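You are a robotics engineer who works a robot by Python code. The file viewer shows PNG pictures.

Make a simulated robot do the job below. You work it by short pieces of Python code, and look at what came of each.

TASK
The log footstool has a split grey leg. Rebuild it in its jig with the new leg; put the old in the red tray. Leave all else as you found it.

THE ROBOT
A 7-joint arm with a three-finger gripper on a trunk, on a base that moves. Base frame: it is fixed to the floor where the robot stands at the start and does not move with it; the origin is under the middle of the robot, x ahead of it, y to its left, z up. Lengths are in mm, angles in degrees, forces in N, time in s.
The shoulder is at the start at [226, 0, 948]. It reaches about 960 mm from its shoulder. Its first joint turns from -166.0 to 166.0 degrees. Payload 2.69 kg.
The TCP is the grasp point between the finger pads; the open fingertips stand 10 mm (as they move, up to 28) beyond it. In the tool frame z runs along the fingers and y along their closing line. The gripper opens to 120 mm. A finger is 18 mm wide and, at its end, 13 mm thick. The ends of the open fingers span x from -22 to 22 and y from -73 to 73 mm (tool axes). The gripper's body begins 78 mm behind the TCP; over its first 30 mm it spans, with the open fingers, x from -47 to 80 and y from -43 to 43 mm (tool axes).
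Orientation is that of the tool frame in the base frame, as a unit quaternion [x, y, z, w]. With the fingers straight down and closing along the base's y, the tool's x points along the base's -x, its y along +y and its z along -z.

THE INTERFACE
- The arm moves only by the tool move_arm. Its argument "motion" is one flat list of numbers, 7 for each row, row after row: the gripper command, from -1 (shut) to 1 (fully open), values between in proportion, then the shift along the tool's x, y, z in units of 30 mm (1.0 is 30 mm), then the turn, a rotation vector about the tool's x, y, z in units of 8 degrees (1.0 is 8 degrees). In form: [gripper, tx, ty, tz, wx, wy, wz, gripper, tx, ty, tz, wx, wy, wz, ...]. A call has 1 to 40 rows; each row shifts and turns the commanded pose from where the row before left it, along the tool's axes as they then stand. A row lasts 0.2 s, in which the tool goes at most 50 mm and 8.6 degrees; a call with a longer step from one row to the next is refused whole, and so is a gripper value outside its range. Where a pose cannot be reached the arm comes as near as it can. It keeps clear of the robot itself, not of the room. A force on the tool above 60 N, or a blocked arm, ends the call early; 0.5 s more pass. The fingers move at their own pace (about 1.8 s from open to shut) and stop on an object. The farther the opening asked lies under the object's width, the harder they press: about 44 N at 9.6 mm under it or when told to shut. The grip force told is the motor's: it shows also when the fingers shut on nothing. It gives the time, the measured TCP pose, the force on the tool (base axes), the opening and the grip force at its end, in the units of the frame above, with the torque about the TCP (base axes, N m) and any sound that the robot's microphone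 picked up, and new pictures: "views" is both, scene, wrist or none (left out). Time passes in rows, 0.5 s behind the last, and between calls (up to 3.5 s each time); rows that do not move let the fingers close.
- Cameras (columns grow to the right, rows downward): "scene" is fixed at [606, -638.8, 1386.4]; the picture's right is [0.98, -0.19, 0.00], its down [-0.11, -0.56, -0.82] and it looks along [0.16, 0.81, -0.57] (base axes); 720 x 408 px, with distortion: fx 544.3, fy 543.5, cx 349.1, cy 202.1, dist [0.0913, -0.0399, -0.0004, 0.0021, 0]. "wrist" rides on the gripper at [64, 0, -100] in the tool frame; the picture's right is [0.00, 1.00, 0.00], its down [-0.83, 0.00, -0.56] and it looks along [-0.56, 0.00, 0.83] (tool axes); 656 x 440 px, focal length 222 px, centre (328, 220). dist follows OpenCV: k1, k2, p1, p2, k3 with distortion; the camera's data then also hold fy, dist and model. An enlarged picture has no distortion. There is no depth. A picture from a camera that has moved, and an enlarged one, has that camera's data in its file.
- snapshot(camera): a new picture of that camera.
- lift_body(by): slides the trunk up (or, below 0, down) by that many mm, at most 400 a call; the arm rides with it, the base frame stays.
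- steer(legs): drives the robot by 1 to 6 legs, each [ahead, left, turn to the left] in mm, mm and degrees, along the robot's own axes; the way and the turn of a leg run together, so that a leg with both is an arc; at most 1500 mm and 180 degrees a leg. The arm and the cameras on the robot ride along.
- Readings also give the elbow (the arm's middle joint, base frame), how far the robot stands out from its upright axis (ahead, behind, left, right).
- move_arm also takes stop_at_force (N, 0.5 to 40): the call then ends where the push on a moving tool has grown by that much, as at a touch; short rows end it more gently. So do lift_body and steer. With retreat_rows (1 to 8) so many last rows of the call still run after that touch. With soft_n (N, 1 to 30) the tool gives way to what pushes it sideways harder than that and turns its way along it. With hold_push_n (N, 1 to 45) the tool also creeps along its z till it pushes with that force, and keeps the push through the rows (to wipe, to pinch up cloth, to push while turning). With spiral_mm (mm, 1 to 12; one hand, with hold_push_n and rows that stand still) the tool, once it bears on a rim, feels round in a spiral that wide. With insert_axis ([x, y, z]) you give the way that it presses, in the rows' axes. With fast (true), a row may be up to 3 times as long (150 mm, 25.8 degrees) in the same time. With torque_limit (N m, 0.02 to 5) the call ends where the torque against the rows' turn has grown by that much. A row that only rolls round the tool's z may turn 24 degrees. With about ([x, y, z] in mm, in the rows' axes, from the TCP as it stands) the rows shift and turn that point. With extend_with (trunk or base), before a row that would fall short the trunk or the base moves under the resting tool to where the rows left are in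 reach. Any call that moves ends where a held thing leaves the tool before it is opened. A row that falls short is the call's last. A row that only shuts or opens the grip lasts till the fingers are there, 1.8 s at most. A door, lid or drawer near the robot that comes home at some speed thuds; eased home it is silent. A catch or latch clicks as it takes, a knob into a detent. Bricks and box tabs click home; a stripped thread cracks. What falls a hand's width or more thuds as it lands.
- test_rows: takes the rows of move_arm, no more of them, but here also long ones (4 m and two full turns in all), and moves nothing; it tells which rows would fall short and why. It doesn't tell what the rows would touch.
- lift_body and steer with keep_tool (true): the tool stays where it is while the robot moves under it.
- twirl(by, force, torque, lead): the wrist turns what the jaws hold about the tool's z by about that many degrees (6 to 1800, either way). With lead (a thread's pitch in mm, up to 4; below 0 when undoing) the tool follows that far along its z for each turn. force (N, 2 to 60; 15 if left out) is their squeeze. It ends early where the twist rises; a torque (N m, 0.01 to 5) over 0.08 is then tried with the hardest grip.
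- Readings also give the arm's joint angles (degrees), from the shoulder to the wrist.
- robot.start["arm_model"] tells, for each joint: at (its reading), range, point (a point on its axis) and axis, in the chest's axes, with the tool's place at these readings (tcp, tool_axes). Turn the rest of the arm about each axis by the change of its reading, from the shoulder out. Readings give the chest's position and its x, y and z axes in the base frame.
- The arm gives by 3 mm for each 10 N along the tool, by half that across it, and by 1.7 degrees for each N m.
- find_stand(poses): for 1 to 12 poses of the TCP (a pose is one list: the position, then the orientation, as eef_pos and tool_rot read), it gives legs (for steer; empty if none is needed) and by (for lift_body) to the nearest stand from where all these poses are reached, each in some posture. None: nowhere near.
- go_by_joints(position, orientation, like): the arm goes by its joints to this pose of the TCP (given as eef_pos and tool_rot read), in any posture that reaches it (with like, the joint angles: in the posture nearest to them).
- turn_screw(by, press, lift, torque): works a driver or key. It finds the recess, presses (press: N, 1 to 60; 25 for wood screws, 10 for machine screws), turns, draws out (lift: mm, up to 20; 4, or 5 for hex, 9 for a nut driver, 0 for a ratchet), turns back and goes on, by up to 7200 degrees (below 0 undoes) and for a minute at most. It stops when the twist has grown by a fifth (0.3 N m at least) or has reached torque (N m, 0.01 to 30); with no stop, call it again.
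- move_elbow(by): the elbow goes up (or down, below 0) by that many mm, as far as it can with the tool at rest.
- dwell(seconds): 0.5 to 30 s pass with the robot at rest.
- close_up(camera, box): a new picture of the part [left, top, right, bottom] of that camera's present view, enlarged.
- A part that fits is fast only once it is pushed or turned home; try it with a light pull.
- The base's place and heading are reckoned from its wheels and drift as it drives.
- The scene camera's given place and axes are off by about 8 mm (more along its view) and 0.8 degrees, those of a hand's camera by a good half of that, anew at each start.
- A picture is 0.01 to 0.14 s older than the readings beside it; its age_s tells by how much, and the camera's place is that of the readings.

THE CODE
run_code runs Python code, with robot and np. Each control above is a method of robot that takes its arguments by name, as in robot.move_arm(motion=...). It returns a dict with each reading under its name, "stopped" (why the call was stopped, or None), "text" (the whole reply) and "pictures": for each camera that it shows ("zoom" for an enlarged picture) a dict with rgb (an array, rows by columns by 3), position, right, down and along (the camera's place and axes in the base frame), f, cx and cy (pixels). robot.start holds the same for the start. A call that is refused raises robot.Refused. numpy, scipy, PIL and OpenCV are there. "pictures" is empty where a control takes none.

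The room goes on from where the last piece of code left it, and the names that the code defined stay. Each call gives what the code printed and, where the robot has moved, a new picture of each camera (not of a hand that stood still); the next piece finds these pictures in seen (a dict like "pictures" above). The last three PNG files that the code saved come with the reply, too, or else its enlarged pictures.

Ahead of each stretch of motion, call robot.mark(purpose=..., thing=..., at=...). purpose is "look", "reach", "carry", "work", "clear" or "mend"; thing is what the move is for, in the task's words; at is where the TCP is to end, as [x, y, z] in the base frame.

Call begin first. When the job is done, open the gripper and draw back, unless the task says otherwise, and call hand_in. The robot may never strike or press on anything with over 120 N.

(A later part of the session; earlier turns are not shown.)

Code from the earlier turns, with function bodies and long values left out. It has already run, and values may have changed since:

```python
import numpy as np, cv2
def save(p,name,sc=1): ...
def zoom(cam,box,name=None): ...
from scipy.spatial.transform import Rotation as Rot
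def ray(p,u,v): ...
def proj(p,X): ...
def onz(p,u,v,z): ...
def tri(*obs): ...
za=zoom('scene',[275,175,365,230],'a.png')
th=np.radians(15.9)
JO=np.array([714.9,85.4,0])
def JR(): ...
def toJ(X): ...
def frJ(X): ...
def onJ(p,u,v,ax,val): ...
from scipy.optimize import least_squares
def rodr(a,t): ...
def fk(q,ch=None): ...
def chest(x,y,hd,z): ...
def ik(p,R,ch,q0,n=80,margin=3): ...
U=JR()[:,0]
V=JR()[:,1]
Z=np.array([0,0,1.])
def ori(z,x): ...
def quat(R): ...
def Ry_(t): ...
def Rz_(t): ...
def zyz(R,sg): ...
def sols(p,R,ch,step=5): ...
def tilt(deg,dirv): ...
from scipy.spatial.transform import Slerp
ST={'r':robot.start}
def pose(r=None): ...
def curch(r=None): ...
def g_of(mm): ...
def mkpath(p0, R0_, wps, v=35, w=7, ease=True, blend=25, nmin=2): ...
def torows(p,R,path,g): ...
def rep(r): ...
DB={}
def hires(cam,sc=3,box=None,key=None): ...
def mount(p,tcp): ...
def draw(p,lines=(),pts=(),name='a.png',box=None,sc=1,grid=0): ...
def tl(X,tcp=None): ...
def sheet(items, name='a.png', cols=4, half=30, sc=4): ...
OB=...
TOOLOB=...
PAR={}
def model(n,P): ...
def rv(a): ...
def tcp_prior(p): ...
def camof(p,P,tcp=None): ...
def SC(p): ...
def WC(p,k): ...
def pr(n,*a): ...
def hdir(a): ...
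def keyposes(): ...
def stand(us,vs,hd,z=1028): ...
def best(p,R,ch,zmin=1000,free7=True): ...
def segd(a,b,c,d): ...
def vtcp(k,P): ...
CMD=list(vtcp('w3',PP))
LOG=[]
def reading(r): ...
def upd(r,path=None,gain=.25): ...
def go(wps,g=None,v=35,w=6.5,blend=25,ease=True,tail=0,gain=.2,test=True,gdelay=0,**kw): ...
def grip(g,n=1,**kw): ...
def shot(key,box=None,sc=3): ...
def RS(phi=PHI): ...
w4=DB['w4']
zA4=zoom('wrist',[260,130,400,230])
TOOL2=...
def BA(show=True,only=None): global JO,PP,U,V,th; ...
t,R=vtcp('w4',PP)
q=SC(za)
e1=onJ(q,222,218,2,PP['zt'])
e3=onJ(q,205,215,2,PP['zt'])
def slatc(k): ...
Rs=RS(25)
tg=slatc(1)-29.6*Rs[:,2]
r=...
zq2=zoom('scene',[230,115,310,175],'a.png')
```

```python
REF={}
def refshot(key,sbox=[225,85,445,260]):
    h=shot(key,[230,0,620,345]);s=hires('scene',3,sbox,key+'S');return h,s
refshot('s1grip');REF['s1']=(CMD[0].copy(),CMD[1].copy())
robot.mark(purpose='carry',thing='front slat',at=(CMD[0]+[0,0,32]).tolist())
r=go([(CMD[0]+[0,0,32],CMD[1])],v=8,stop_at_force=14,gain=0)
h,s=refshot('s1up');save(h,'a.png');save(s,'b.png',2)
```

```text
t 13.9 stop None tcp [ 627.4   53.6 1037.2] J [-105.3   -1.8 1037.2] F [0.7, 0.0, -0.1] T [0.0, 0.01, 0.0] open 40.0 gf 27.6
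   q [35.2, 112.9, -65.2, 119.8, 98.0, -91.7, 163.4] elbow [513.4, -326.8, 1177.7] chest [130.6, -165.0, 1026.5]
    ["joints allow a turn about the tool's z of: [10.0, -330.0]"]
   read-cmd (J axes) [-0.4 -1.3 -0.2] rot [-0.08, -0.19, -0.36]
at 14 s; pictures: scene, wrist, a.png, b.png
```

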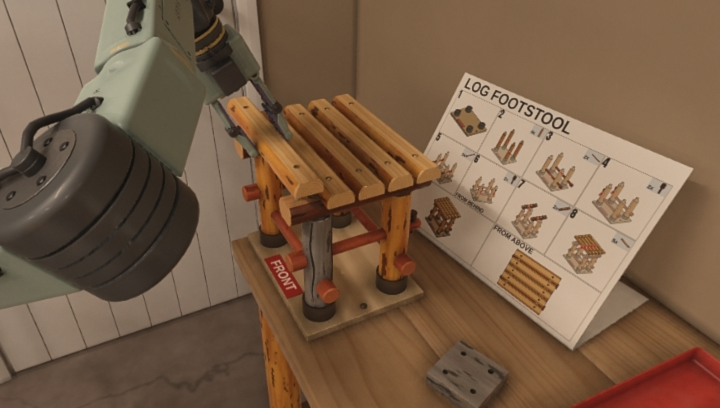

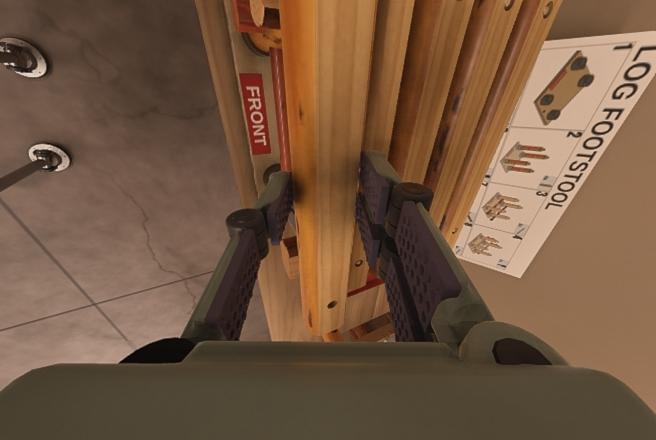

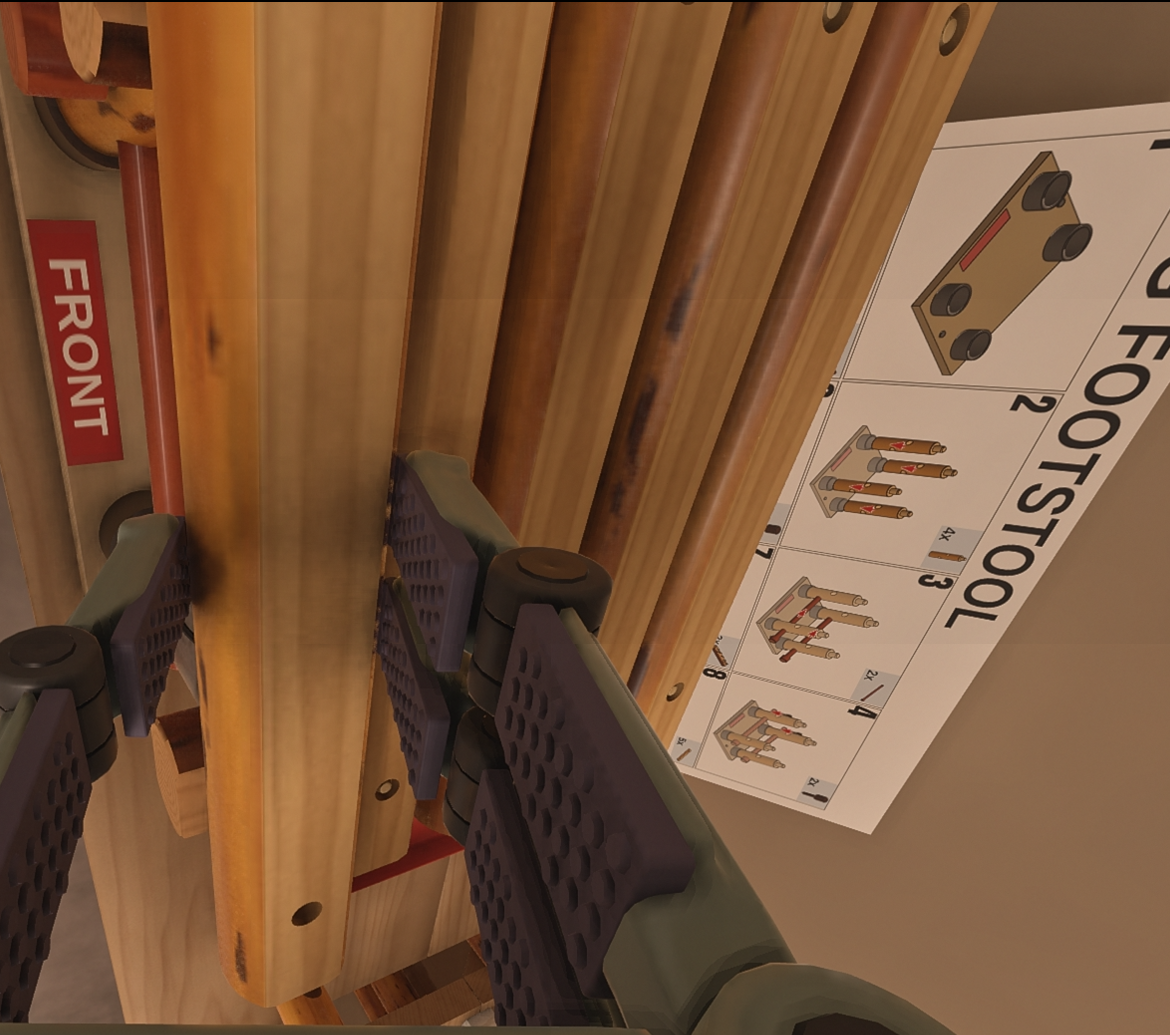

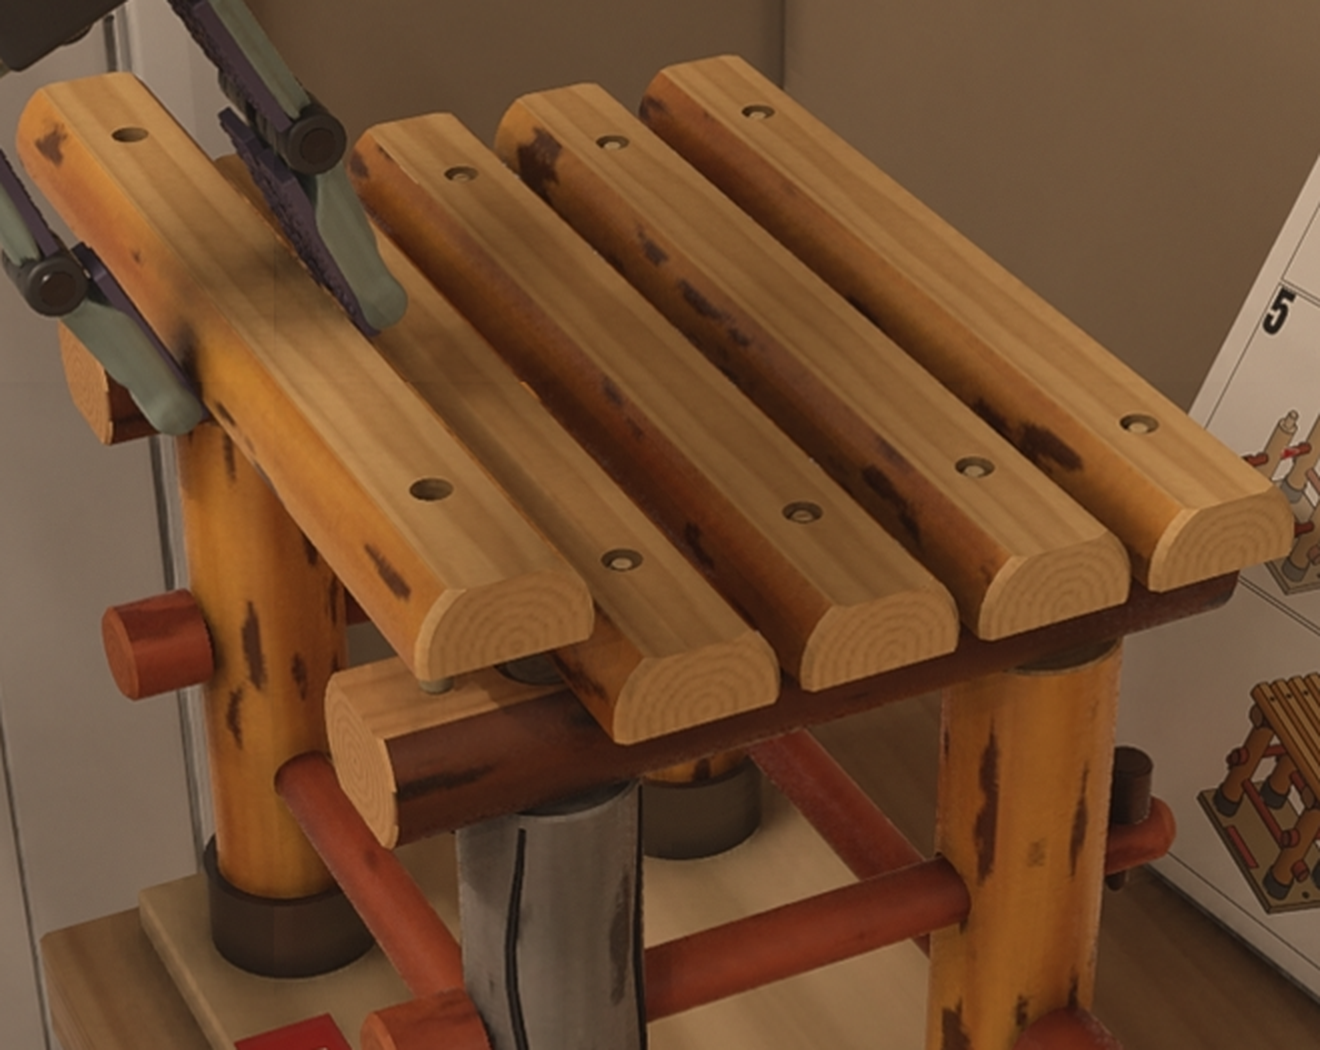

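```python
ZT=PP['ztab']
def stackpose(u,v,lvl,phi,held=25,dz=0,dep=29.6):
    t=np.radians(held-phi);zc=ZT+20*lvl+19.8*np.sin(abs(t))*(1 if lvl==0 else .65)+4.5*np.cos(t)+dz
    R=RS(phi);return frJ([u,v,zc])-dep*R[:,2],R
SR=(-85,-592);SM=(-100,-297)
a,Ra=stackpose(*SR,0,15)
robot.mark(purpose='carry',thing='front slat',at=a.tolist())
r=go([(frJ([-130,-70,1045]),RS(25)),(frJ([-130,-340,1020]),RS(22)),(a+[0,0,70]-8*U,Ra),(a+[0,0,9],Ra)],v=42,blend=40,gain=0)
if r and not r['stopped']:
    r=go([(a-[0,0,6],Ra)],v=2.5,ease=False,stop_at_force=3)
h=shot('s1down',[130,0,600,345],2);save(h,'a.png')
```

```text
t 18.5 stop None tcp [ 802.4 -511.1  782.3] J [ -94.4 -592.9  782.3] F [-0.3, 0.5, -1.4] T [0.0, 0.02, 0.0] open 40.0 gf 27.5
   q [69.2, 78.8, -76.5, 70.3, 79.3, -84.3, 72.7] elbow [386.1, -488.6, 964.4] chest [129.2, -166.2, 1028.0]
    ["joints allow a turn about the tool's z of: [100.0, -240.0]"]
   read-cmd (J axes) [-1.8 -0.9 -1.7] rot [-0.11, -0.04, 0.24]
t 20.2 stop stopped in row 6: the force on the tool changed by as much as was asked; the commanded pose now lies on the row's line, as far along as the tool got tcp [ 803.5 -511.8  775.2] J [ -93.6 -593.8  775.2] F [-0.2, -0.3, -0.4] T [-0.06, -0.06, -0.01] open 40.0 gf 27.7
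   q [69.1, 78.1, -76.6, 70.2, 78.6, -83.8, 72.7] elbow [385.3, -486.4, 960.4] chest [129.1, -166.1, 1028.0]
    ["joints allow a turn about the tool's z of: [100.0, -240.0]", "stopped in row 6: the force on the tool changed by as much as was asked; the commanded pose now lies on the row's line, as far along as the tool got"]
at 20 s; pictures: scene, wrist, a.png
```

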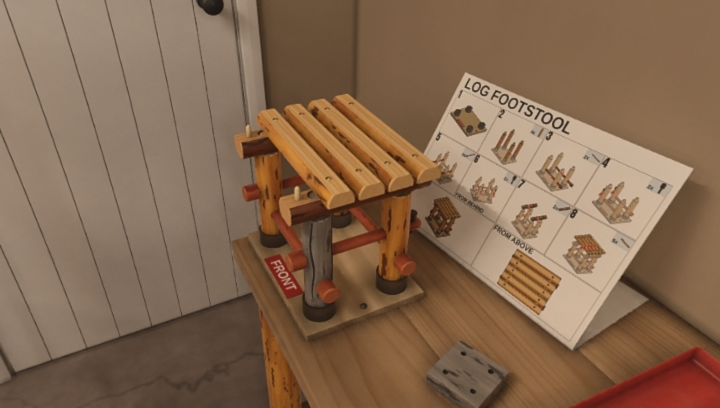

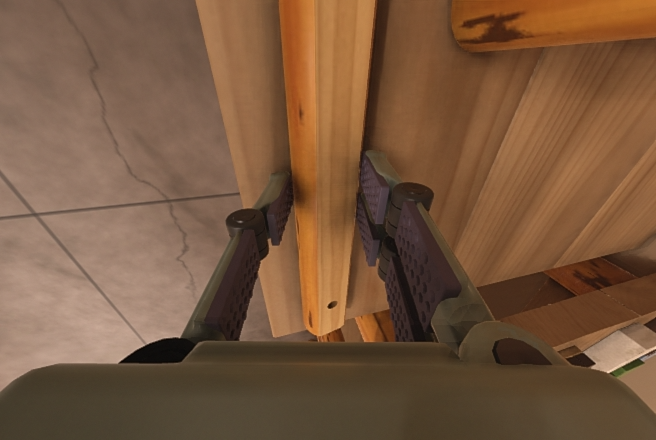

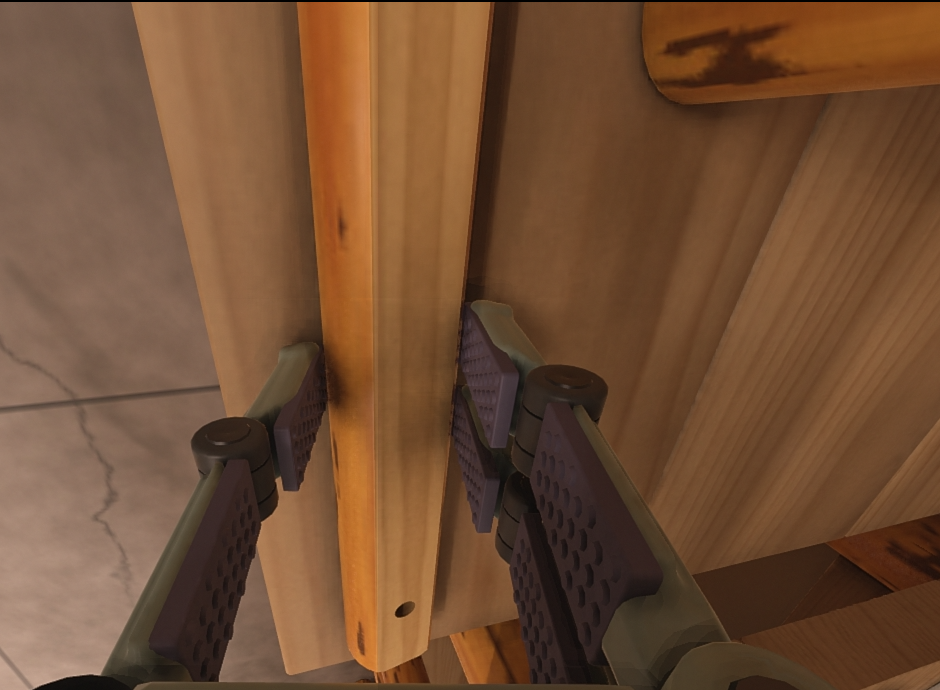

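```python
def upd(r,path=None,gain=.25):
    ST['r']=r;p,R=pose(r)
    if path is None: CMD[0]=p;CMD[1]=R;return
    if r['stopped']:
        P=np.array([CMD[0]]+[a for a,b in path]);Rs=[CMD[1]]+[b for a,b in path];bst=None
        for i in range(len(P)-1):
            d=P[i+1]-P[i];t=np.clip((p-P[i])@d/max(d@d,1e-9),0,1);e=np.linalg.norm(P[i]+t*d-p)
            if bst is None or e<bst[0]:bst=(e,P[i]+t*d,Slerp([0,1],Rot.from_matrix([Rs[i],Rs[i+1]]))(t).as_matrix())
        a,b=bst[1:]
    else: a,b=path[-1]
    e=p-a;er=np.degrees(Rot.from_matrix(b.T@R).as_rotvec());LOG.append(np.r_[e,er])
    print('   read-cmd (J axes)',e@JR(),'rot',np.round(er,2).tolist())
    if np.linalg.norm(e)>7 or np.linalg.norm(er)>2:gain=1
    CMD[0]=a+gain*e;CMD[1]=b@rv(gain*er)
def rep(r):
    p,R=pose(r)
    print('t',r['time_s'],'STOP:'+r['stopped'][:60] if r['stopped'] else '','J',toJ(p),'FJ',np.array(r['force'])@JR(),'T',r['wrist_torque'],'open',r['opening'],'gf',r['grip_force'],'q',np.round(r['joint angles']).astype(int).tolist(),'elbJ',np.round(toJ(r['elbow'])))
    extra=[l for l in r['text'].split('\n') if l.split(':')[0] not in('time_s','eef_pos','tool_rot','force','wrist_torque','opening','grip_force','joint angles','elbow','trunk travel left (down, up)','robot x, y, heading','stands out','chest position','chest axes') and not l.startswith('joints allow') and not l.startswith('stopped in')]
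    if extra:print('   ',extra)
def patch(c,X,n,half,res=.3):
    a=np.cross(n,V if abs(n@V)<.9 else U);a/=np.linalg.norm(a);b=np.cross(n,a);g=np.arange(-half,half+1)*res
    G=X+g[None,:,None]*a+g[:,None,None]*b
    if ((G.reshape(-1,3)-c['position'])@c['along']).min()<20:return None,a,b
    uv=proj(c,G.reshape(-1,3)).reshape(len(g),len(g),2).astype(np.float32);H,W=c['rgb'].shape[:2]
    if uv.min()<3 or uv[...,0].max()>W-4 or uv[...,1].max()>H-4:return None,a,b
    im=np.log(cv2.remap(c['rgb'],uv[...,0],uv[...,1],cv2.INTER_LINEAR).astype(np.float32)+10)
    return cv2.GaussianBlur(im,(0,0),1.)-cv2.GaussianBlur(im,(0,0),10),a,b
def match(cr,cn,X,n,rad,srch=5,res=.3):
    h=int(rad/res);s=int(srch/res);A,a,b=patch(cr,X,n,h,res);B,_,_=patch(cn,X,n,h+s,res)
    if A is None or B is None:return None
    m=cv2.matchTemplate(B,A,cv2.TM_CCOEFF_NORMED);j,i=np.unravel_index(m.argmax(),m.shape)
    if min(i,j)==0 or max(i,j)==2*s:return None
    sub=lambda l,c,r:(l-r)/(2*(l-2*c+r)+1e-9)
    return X+a*res*(i-s+sub(*m[j,i-1:i+2]))+b*res*(j-s+sub(*m[j-1:j+2,i])),m.max()
LM={}
def mkLM():
    for k in'12345':
        LM['h'+k]=(frJ(model('h'+k,PP)),Z,8,.3,['w3','w4','w2']);LM['l'+k]=(frJ(model('l'+k,PP)),Z,8,.3,['w2'])
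    for i,v in enumerate((45,15,-15,-45)):LM['F%d'%i]=(frJ([-88,v,PP['ztab']+PP['jh']+.3]),Z,15,.4,['w4','w2','w3'])
    for n in('bA','bB','bC','bD'):LM[n]=(frJ(model(n,PP)),Z,9,.4,['w3'])
    S=np.array([frJ(model(n,PP)) for n in('sh1','sh2','shTR','shBR')]);c=S.mean(0);nn=np.linalg.svd(S-c)[2][2];nn*=np.sign(nn[2]);globals()['SHP']=(c,nn)
    s2=SC(DB['s2'])
    for i,(a,b) in enumerate([(800,180),(920,265),(1055,340),(1220,430),(970,480),(1140,580),(850,95),(1040,190),(980,660),(850,385)]):
        o,d=ray(s2,a,b);LM['S%d'%i]=(o+d*((c-o)@nn)/(d@nn),nn,25,.7,['w4','w2','w3'])
mkLM();GONE={'h1','l1'}
def locate(key,setcmd=True,verbose=True,rs=.15):
    h=DB[key];t0,R0_=h['prior'];obs=[];t,R=t0,R0_
    for it in range(2):
        cn=camof(h,PP,(t,R));obs=[]
        for n,(X,nn,rad,res,refs) in LM.items():
            if n in GONE:continue
            bst=None
            for k in refs:
                m=match(camof(DB[k],PP,DB[k]['fit']) if 'fit' in DB[k] else WC(DB[k],k),cn,X,nn,rad,srch=(7 if it==0 else 3)*(res/.3)**.5,res=res)
                if m and m[1]>.6 and(bst is None or m[1]>bst[1]):bst=m
            if bst:obs.append((n,X,proj(cn,bst[0])[0],bst[1]))
        if not obs: print('no landmarks');return None
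        Xs=np.array([o[1] for o in obs]);uv=np.array([o[2] for o in obs]);sg=np.array([1.6 if o[0][0]=='S' else .8 for o in obs])[:,None]*h['f']/666
        f=lambda x:np.r_[x[:3]/1.5,x[3:]/rs,((proj(camof(h,PP,(t0+x[:3],R0_@rv(x[3:]))),Xs)-uv)/sg).ravel()]
        s=least_squares(f,np.zeros(6),loss='soft_l1',f_scale=1.5);t,R=t0+s.x[:3],R0_@rv(s.x[3:])
    sd=np.sqrt(np.diag(np.linalg.inv(s.jac.T@s.jac)));h['fit']=(t,R)
    if verbose:
        e=f(s.x)[6:].reshape(-1,2)*sg
        print('locate',key,'J',toJ(t),'fit-cmd',(t-h['cmd'][0])@JR(),'rot',np.round(np.degrees(Rot.from_matrix(h['cmd'][1].T@R).as_rotvec()),2).tolist(),'sd',np.round(sd[:3],2).tolist(),' '.join('%s(%.1f)'%(o[0],np.linalg.norm(a)) for o,a in zip(obs,e)))
    if setcmd:CMD[0],CMD[1]=t,R
    return t,R
locate('s1grip',False);locate('s1up',False)
CMD[0]=np.r_[a[:2],775.2];CMD[1]=Ra
REF['put1']=(CMD[0].copy(),CMD[1].copy())
Rs=RS(25);pre=slatc(2)-50*Rs[:,2]
robot.mark(purpose='clear',thing='front slat',at=(CMD[0]+[0,0,40]).tolist())
r=grip(g_of(47),1)
robot.mark(purpose='reach',thing='second slat',at=pre.tolist())
r=go([(CMD[0]-45*Ra[:,2],Ra),(frJ([-140,-400,1000]),RS(22)),(frJ([-110,-120,1065]),Rs),(pre-20*Rs[:,2],Rs),(pre,Rs)],g=g_of(46),v=45,blend=40,gain=0)
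h=shot('s2pre',[230,0,620,345]);locate('s2pre');save(h,'a.png')
```

```text
locate s1grip J [-104.3    0.3 1005.6] fit-cmd [0.6 0.8 0.2] rot [-0.16, -0.02, -0.37] sd [0.28, 0.37, 0.25] h2(0.2) h5(0.3) F0(0.1) F1(0.1) F2(0.0) F3(0.1) S1(0.2) S2(0.2) S3(0.4)
locate s1up J [-104.3   -0.5 1036.8] fit-cmd [ 0.6  0.  -0.6] rot [-0.08, -0.05, -0.43] sd [0.29, 0.41, 0.28] h2(0.2) h5(0.3) F0(0.1) F1(0.1) F2(0.1) F3(0.2) S0(0.3) S1(0.1) S2(0.3) S3(0.4) S7(0.2)
t 20.7  J [ -92.3 -591.9  775.6] FJ [-0.5  0.4  0. ] T [-0.02, 0.0, 0.0] open 47.3 gf 0.2 q [69, 78, -77, 70, 78, -84, 73] elbJ [-488. -453.  960.]
    ['mean force: [0.09, -0.11, 0.0]']
t 24.9  J [ -66.9   -2.6 1023.8] FJ [-0.3  0.2 -1.2] T [0.0, 0.01, 0.0] open 45.6 gf 0.0 q [31, 108, -68, 114, 92, -94, 161] elbJ [-295. -325. 1151.]
   read-cmd (J axes) [ 0.4 -2.6  0. ] rot [0.31, -0.4, 0.1]
locate s2pre J [ -66.4   -0.6 1023.6] fit-cmd [ 0.9 -0.6 -0.2] rot [0.27, -0.16, -0.07] sd [0.42, 0.66, 0.54] h2(0.2) h3(0.4) S0(0.4) S1(0.2) S2(0.3) S3(0.5) S7(0.2)
at 25 s; pictures: scene, wrist, a.png
```

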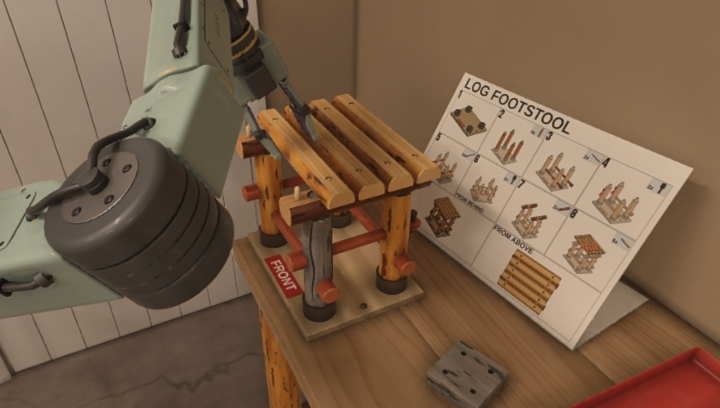

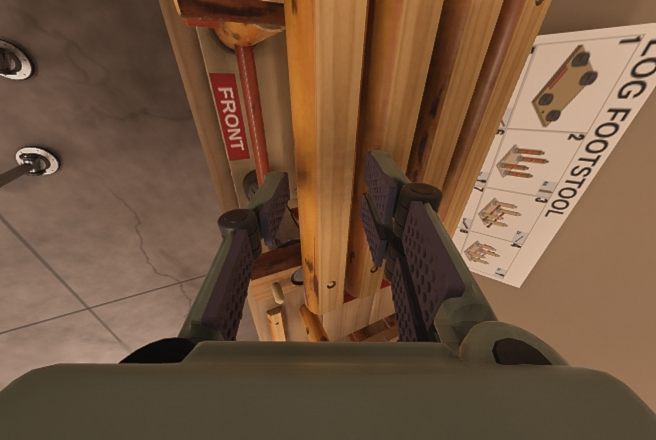

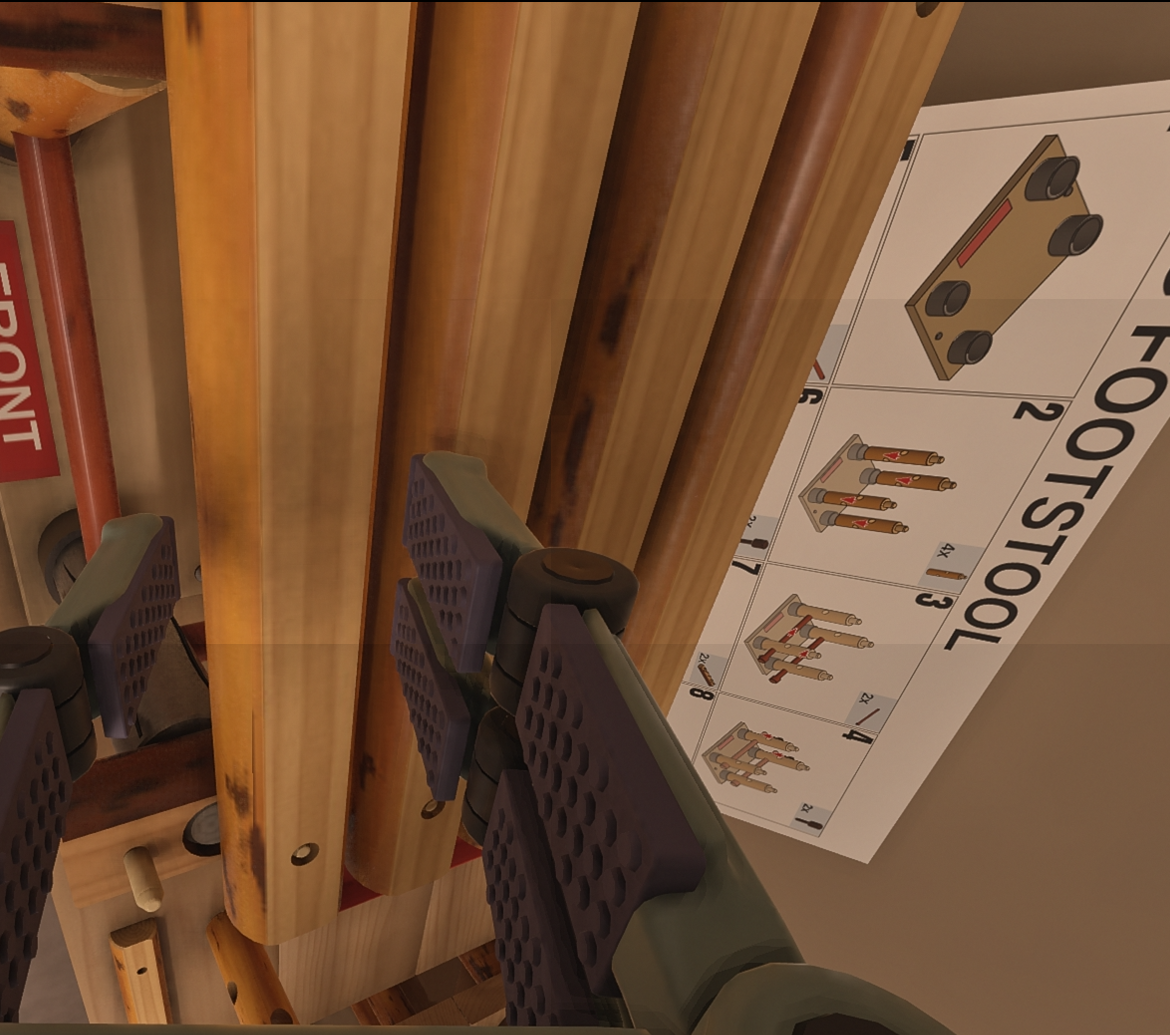

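```python
WB=[150,0,620,345]
def refshot(key,sbox=[225,85,445,260]):
    h=shot(key,WB);s=hires('scene',3,sbox,key+'S');return h,s
def take_slat(k):
    Rs=RS(25);tg=slatc(k)-29.6*Rs[:,2]
    robot.mark(purpose='reach',thing='slat %d'%k,at=tg.tolist())
    r=go([(tg-12*Rs[:,2],Rs),(tg,Rs)],v=8,blend=5,stop_at_force=5,gain=0)
    if r['stopped']:return False
    r=grip(g_of(33),1)
    if not 38.5<r['opening']<41.5:return False
    refshot('s%dgrip'%k);locate('s%dgrip'%k,False);GONE.update({'h%d'%k,'l%d'%k})
    robot.mark(purpose='carry',thing='slat %d'%k,at=(CMD[0]+[0,0,32]).tolist())
    r=go([(CMD[0]+[0,0,32],CMD[1])],v=8,stop_at_force=14,gain=0)
    refshot('s%dup'%k);locate('s%dup'%k,False)
    return not r['stopped'] and r['opening']>38.5
def carry_slat(k,S,lvl,phi):
    a,Ra=stackpose(*S,lvl,phi);u0=toJ(CMD[0])[0]
    robot.mark(purpose='carry',thing='slat %d'%k,at=a.tolist())
    if S is SR: wp=[(frJ([u0-15,-70,1050]),RS(25)),(frJ([-120,-340,1030]),RS(25)),(a+[0,0,70]-8*U,Ra),(a+[0,0,7],Ra)]
    else: wp=[(frJ([u0-15,-70,1050]),RS(25)),(frJ([-110,-325,1040]),RS(25)),(a+[0,0,110]-20*V,Ra),(a+[0,0,45],Ra),(a+[0,0,7],Ra)]
    r=go(wp,v=42,blend=35,gain=0)
    return a,Ra
ok=take_slat(2);print(ok)
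if ok:
    a,Ra=carry_slat(2,(SR:=(-86,-592)),1,25)
    h=shot('s2down',[130,0,600,345],2);save(h,'a.png')
```

```text
t 26.3  J [ -58.8    0.3 1006.4] FJ [0.2 0.4 0.1] T [0.02, -0.03, 0.02] open 45.6 gf 0.0 q [31, 107, -70, 115, 90, -92, 161] elbJ [-290. -330. 1145.]
   read-cmd (J axes) [-0.1  0.3  1.1] rot [-0.49, -0.1, 0.14]
t 27.1  J [ -58.5    0.1 1006.7] FJ [0.4 0.4 0.5] T [-0.03, 0.0, -0.01] open 39.8 gf 28.3 q [31, 107, -70, 115, 90, -92, 161] elbJ [-290. -330. 1145.]
    ['mean force: [0.2, 0.06, 0.06]']
locate s2grip J [ -59.4    1.1 1006.9] fit-cmd [-0.6  1.1  1.6] rot [-0.49, 0.12, 0.04] sd [0.26, 0.42, 0.23] h2(1.4) h3(0.5) F0(0.1) F1(0.4) F2(0.3) F3(0.3) S1(0.9) S2(0.4) S3(0.5) S7(0.6)
t 29.0  J [ -59.5    0.1 1038.4] FJ [ 1.4 -0.8 -0.4] T [0.0, 0.04, 0.02] open 39.8 gf 27.7 q [30, 109, -67, 112, 92, -95, 159] elbJ [-291. -324. 1155.]
   read-cmd (J axes) [-0.7  0.1  1.1] rot [-0.35, 0.08, 0.18]
locate s2up J [ -58.4    1.3 1039.1] fit-cmd [0.3 1.3 1.8] rot [-0.39, 0.14, 0.06] sd [0.32, 0.48, 0.32] h3(0.5) F0(0.2) F1(0.2) F2(0.1) F3(0.2) S0(0.4) S1(0.1) S2(0.3) S3(0.5) S7(0.2)
True
t 33.6  J [ -97.9 -590.3  794.8] FJ [-0.3 -0.7 -1.3] T [-0.02, 0.06, 0.0] open 39.8 gf 28.5 q [75, 73, -71, 79, 77, -80, 72] elbJ [-526. -452.  930.]
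   read-cmd (J axes) [ 0.6  1.7 -2.1] rot [-0.35, 0.08, 0.18]
at 34 s; pictures: scene, wrist, a.png
```

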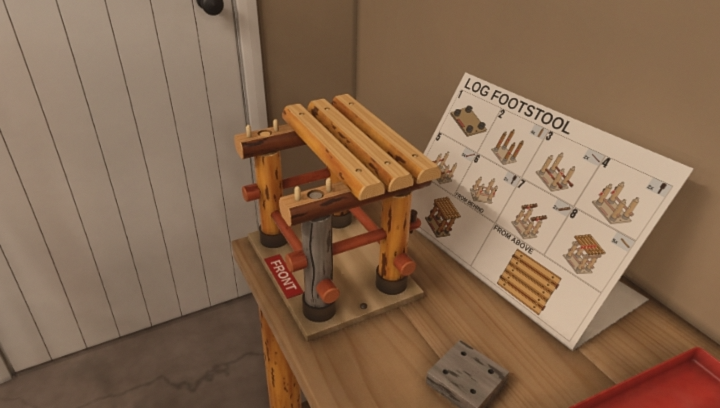

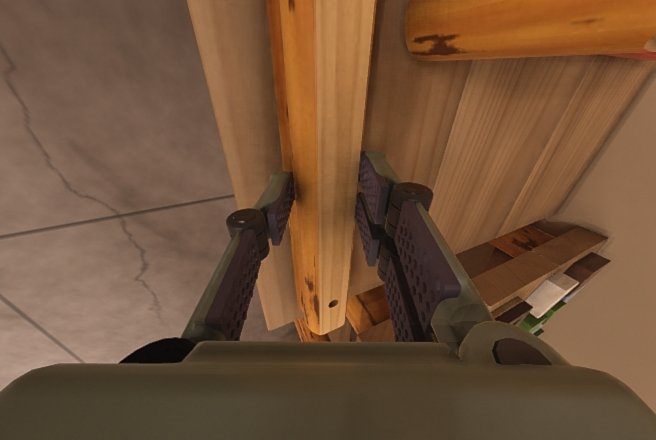

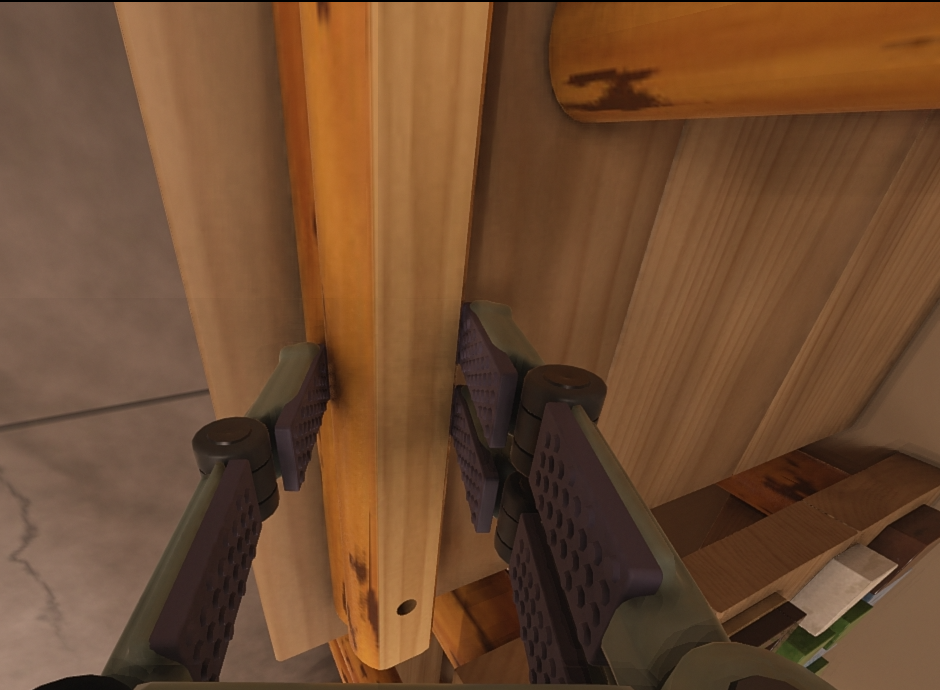

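```python
def slatlines(u,v,zb,half=139):
    L=[]
    for ang in(-12,10,30,50,130,150,170,192):
        du,dz=20.3*np.cos(np.radians(ang)),20.3*np.sin(np.radians(ang));L.append(frJ([[u+du,v-half,zb+4.5+dz],[u+du,v+100,zb+4.5+dz]]))
    return L
c=camof(h,PP,h['prior']);draw(c,slatlines(-86,-592,ZT)[-3:]+[frJ([[PP['tu'],-500,ZT],[PP['tu'],-760,ZT],[100,-760,ZT]])],name='a.png')
```

```text
at 34 s; pictures: a.png
```

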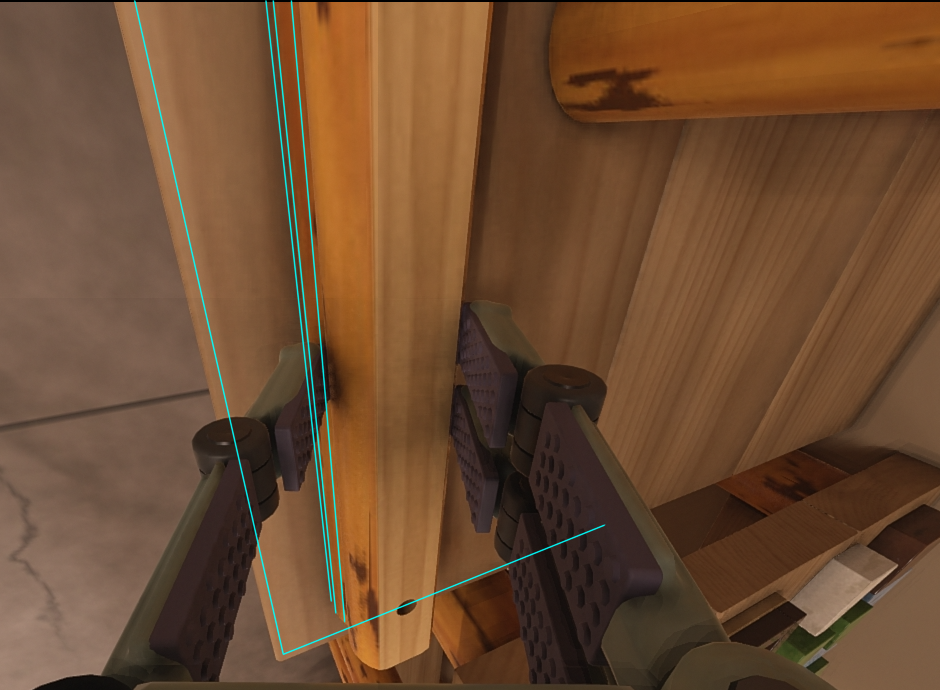

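```python
def put_slat(k,a,Ra):
    r=go([(a-[0,0,5],Ra)],v=2.5,ease=False,stop_at_force=3,gain=0)
    print('expected z',a[2],'got',CMD[0][2])
    if not r['stopped']:return False
    REF['put%d'%k]=(CMD[0].copy(),CMD[1].copy())
    robot.mark(purpose='clear',thing='slat %d'%k,at=(CMD[0]-40*Ra[:,2]).tolist())
    grip(g_of(46),1);shot('s%dput'%k,[130,0,600,345],2);return True
def to_slat(k,S):
    Rs=RS(25);pre=slatc(k)-50*Rs[:,2];Ra=CMD[1];u=toJ(pre)[0]
    robot.mark(purpose='reach',thing='slat %d'%k,at=pre.tolist())
    wp=[(CMD[0]-45*Ra[:,2],Ra)]+([(frJ([-140,-400,1010]),Rs)] if S is SR else [(frJ([-130,-290,990]),Rs)])+[(frJ([u-35,-120,1065]),Rs),(pre-20*Rs[:,2],Rs),(pre,Rs)]
    r=go(wp,g=g_of(46),v=45,blend=40,gain=0)
    h=shot('s%dpre'%k,WB);c0=CMD[0].copy();t,R=locate('s%dpre'%k,False);CMD[0]=c0+.6*(t-c0);return h
a=a+1.5*U;SR=(-84.5,-592)
if put_slat(2,a,Ra):
    h=to_slat(3,SR);save(h,'a.png')
```

```text
t 35.0 STOP:stopped in row 5: the force on the tool changed by as much a J [ -97.5 -591.6  792.6] FJ [ 0.7  1.1 -0.1] T [0.02, 0.01, 0.03] open 39.8 gf 28.5 q [75, 72, -71, 79, 76, -80, 72] elbJ [-524. -453.  931.]
   read-cmd (J axes) [0.5 0.4 0.1] rot [-0.51, 0.05, 0.17]
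expected z 789.9030924934883 got 792.5391169771276
t 35.5  J [ -97.5 -591.6  792.5] FJ [ 0.  -0.2  0.3] T [-0.03, 0.01, 0.0] open 45.9 gf 0.2 q [75, 72, -71, 79, 76, -80, 72] elbJ [-524. -453.  931.]
    ['mean force: [0.14, 0.36, 0.44]']
t 39.7  J [ -21.5    0.2 1024.3] FJ [-0.6  0.2 -0.2] T [0.01, 0.04, 0.02] open 45.9 gf 0.0 q [28, 107, -70, 107, 89, -93, 156] elbJ [-278. -314. 1144.]
   read-cmd (J axes) [-0.4  0.2  0.5] rot [-0.49, -0.14, 0.3]
locate s3pre J [ -21.5    0.9 1023.7] fit-cmd [-0.4  0.9 -0.1] rot [-0.4, 0.14, 0.1] sd [0.29, 0.51, 0.23] h3(0.3) h4(1.5) F0(0.4) F1(0.2) F2(0.2) F3(0.4) S0(1.4) S1(1.2) S2(1.0) S7(0.8)
at 40 s; pictures: scene, wrist, a.png
```

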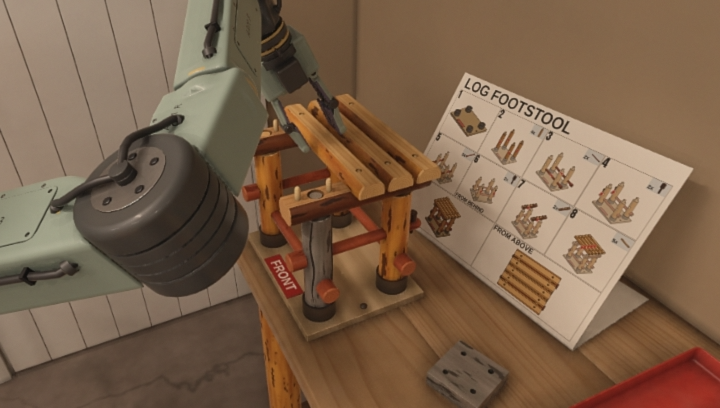

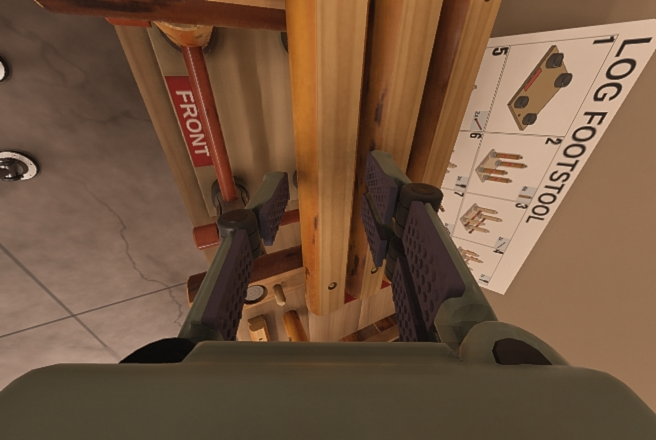

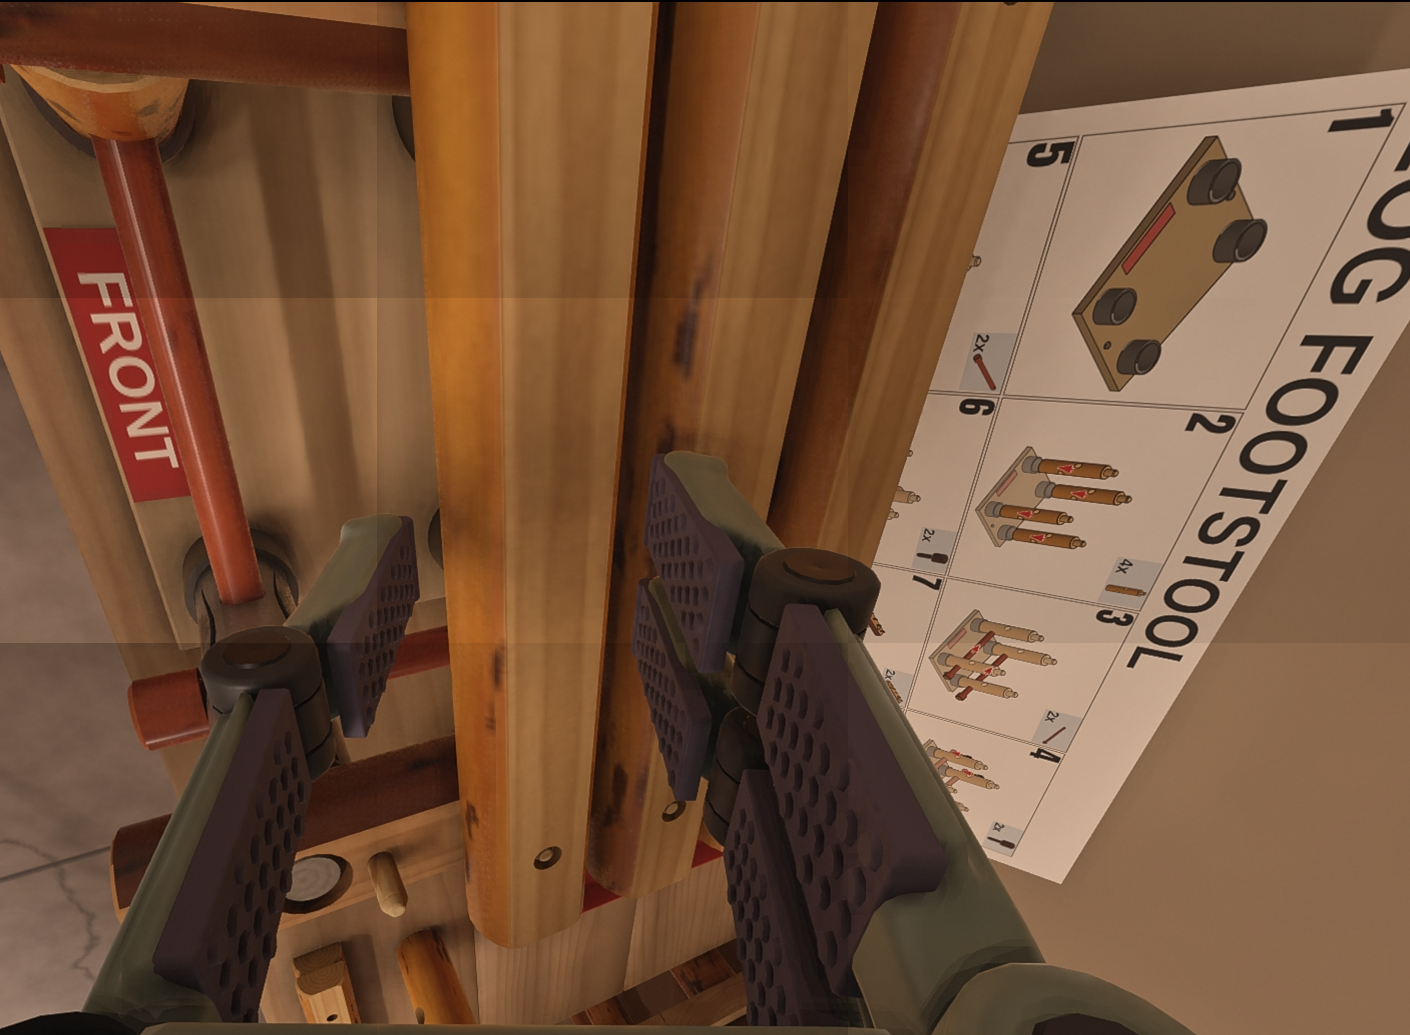

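```python
CMD[1]=CMD[1]@rv([-.42,.1,.1])
ok=take_slat(3);print(ok)
if ok:
    a,Ra=carry_slat(3,SR,2,25)
    if put_slat(3,a+[0,0,1],Ra):
        save(DB['s3put'],'b.png')
        h=to_slat(4,SR);save(h,'a.png')
```

```text
t 41.1  J [ -13.8    0.6 1007.7] FJ [ 0.   0.8 -0.4] T [-0.01, 0.0, -0.03] open 45.9 gf 0.2 q [27, 106, -72, 106, 88, -92, 156] elbJ [-277. -312. 1134.]
   read-cmd (J axes) [-1.3  0.6  2.4] rot [0.04, 0.19, 0.3]
t 41.9  J [ -13.8    0.8 1007.8] FJ [0.7 1.2 0.3] T [-0.03, -0.03, 0.0] open 39.1 gf 26.1 q [27, 106, -72, 106, 88, -92, 155] elbJ [-275. -313. 1135.]
    ['mean force: [0.14, 0.19, 0.14]']
locate s3grip J [ -13.4    1.  1007. ] fit-cmd [-0.9  1.   1.7] rot [0.11, 0.05, -0.05] sd [0.24, 0.46, 0.27] h3(1.1) F1(0.4) F2(0.3) F3(0.4) S0(1.7) S1(1.2) S2(0.9) S3(0.4) S7(0.9)
t 43.8  J [ -13.3   -0.3 1038.4] FJ [ 0.1 -0.1 -0.3] T [-0.03, 0.01, -0.01] open 38.9 gf 24.3 q [26, 108, -70, 103, 90, -94, 154] elbJ [-273. -303. 1153.]
   read-cmd (J axes) [-0.8 -0.3  1.1] rot [0.18, -0.16, 0.06]
locate s3up J [ -11.9    0.7 1038.8] fit-cmd [0.6 0.7 1.5] rot [0.09, 0.06, -0.04] sd [0.33, 0.5, 0.3] h4(0.9) F0(0.5) F1(0.2) F2(0.1) F3(0.4) S0(1.3) S1(1.1) S2(0.9) S3(0.5) S7(0.7)
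True
t 48.3  J [ -99.5 -593.9  817.4] FJ [ 0.4  1.1 -0.7] T [-0.02, 0.03, 0.02] open 38.9 gf 24.2 q [75, 76, -71, 78, 79, -82, 73] elbJ [-522. -455.  946.]
   read-cmd (J axes) [-2.5 -1.9  0.5] rot [0.09, -0.09, 0.07]
t 49.7 STOP:stopped in row 5: the force on the tool changed by as much a J [ -98.9 -592.9  813.1] FJ [0.1 0.5 0.4] T [-0.01, 0.03, -0.02] open 38.9 gf 22.9 q [75, 75, -71, 78, 78, -81, 73] elbJ [-521. -454.  943.]
   read-cmd (J axes) [-1.9 -0.9  0. ] rot [0.09, -0.09, 0.07]
expected z 810.9030924934883 got 813.1
t 50.3  J [ -97.  -593.2  813.6] FJ [ 0.4 -0.4  0.1] T [-0.01, 0.02, 0.01] open 46.4 gf 0.1 q [75, 75, -71, 78, 78, -81, 73] elbJ [-521. -454.  943.]
    ['mean force: [-0.04, -0.04, 0.23]']
t 54.6  J [  27.1    1.2 1024.3] FJ [-0.1  0.2 -0.2] T [0.04, -0.02, 0.01] open 45.9 gf 0.0 q [23, 107, -73, 96, 87, -92, 150] elbJ [-262. -289. 1139.]
   read-cmd (J axes) [2.  1.2 0.5] rot [0.18, -0.16, 0.06]
locate s4pre J [  27.2    2.7 1024.6] fit-cmd [2.1 2.7 0.8] rot [0.19, -0.02, -0.11] sd [0.41, 0.67, 0.53] h4(0.9) h5(1.1) S0(0.5) S1(0.2) S2(1.0) S7(0.5)
at 55 s; pictures: scene, wrist, b.png, a.png
```

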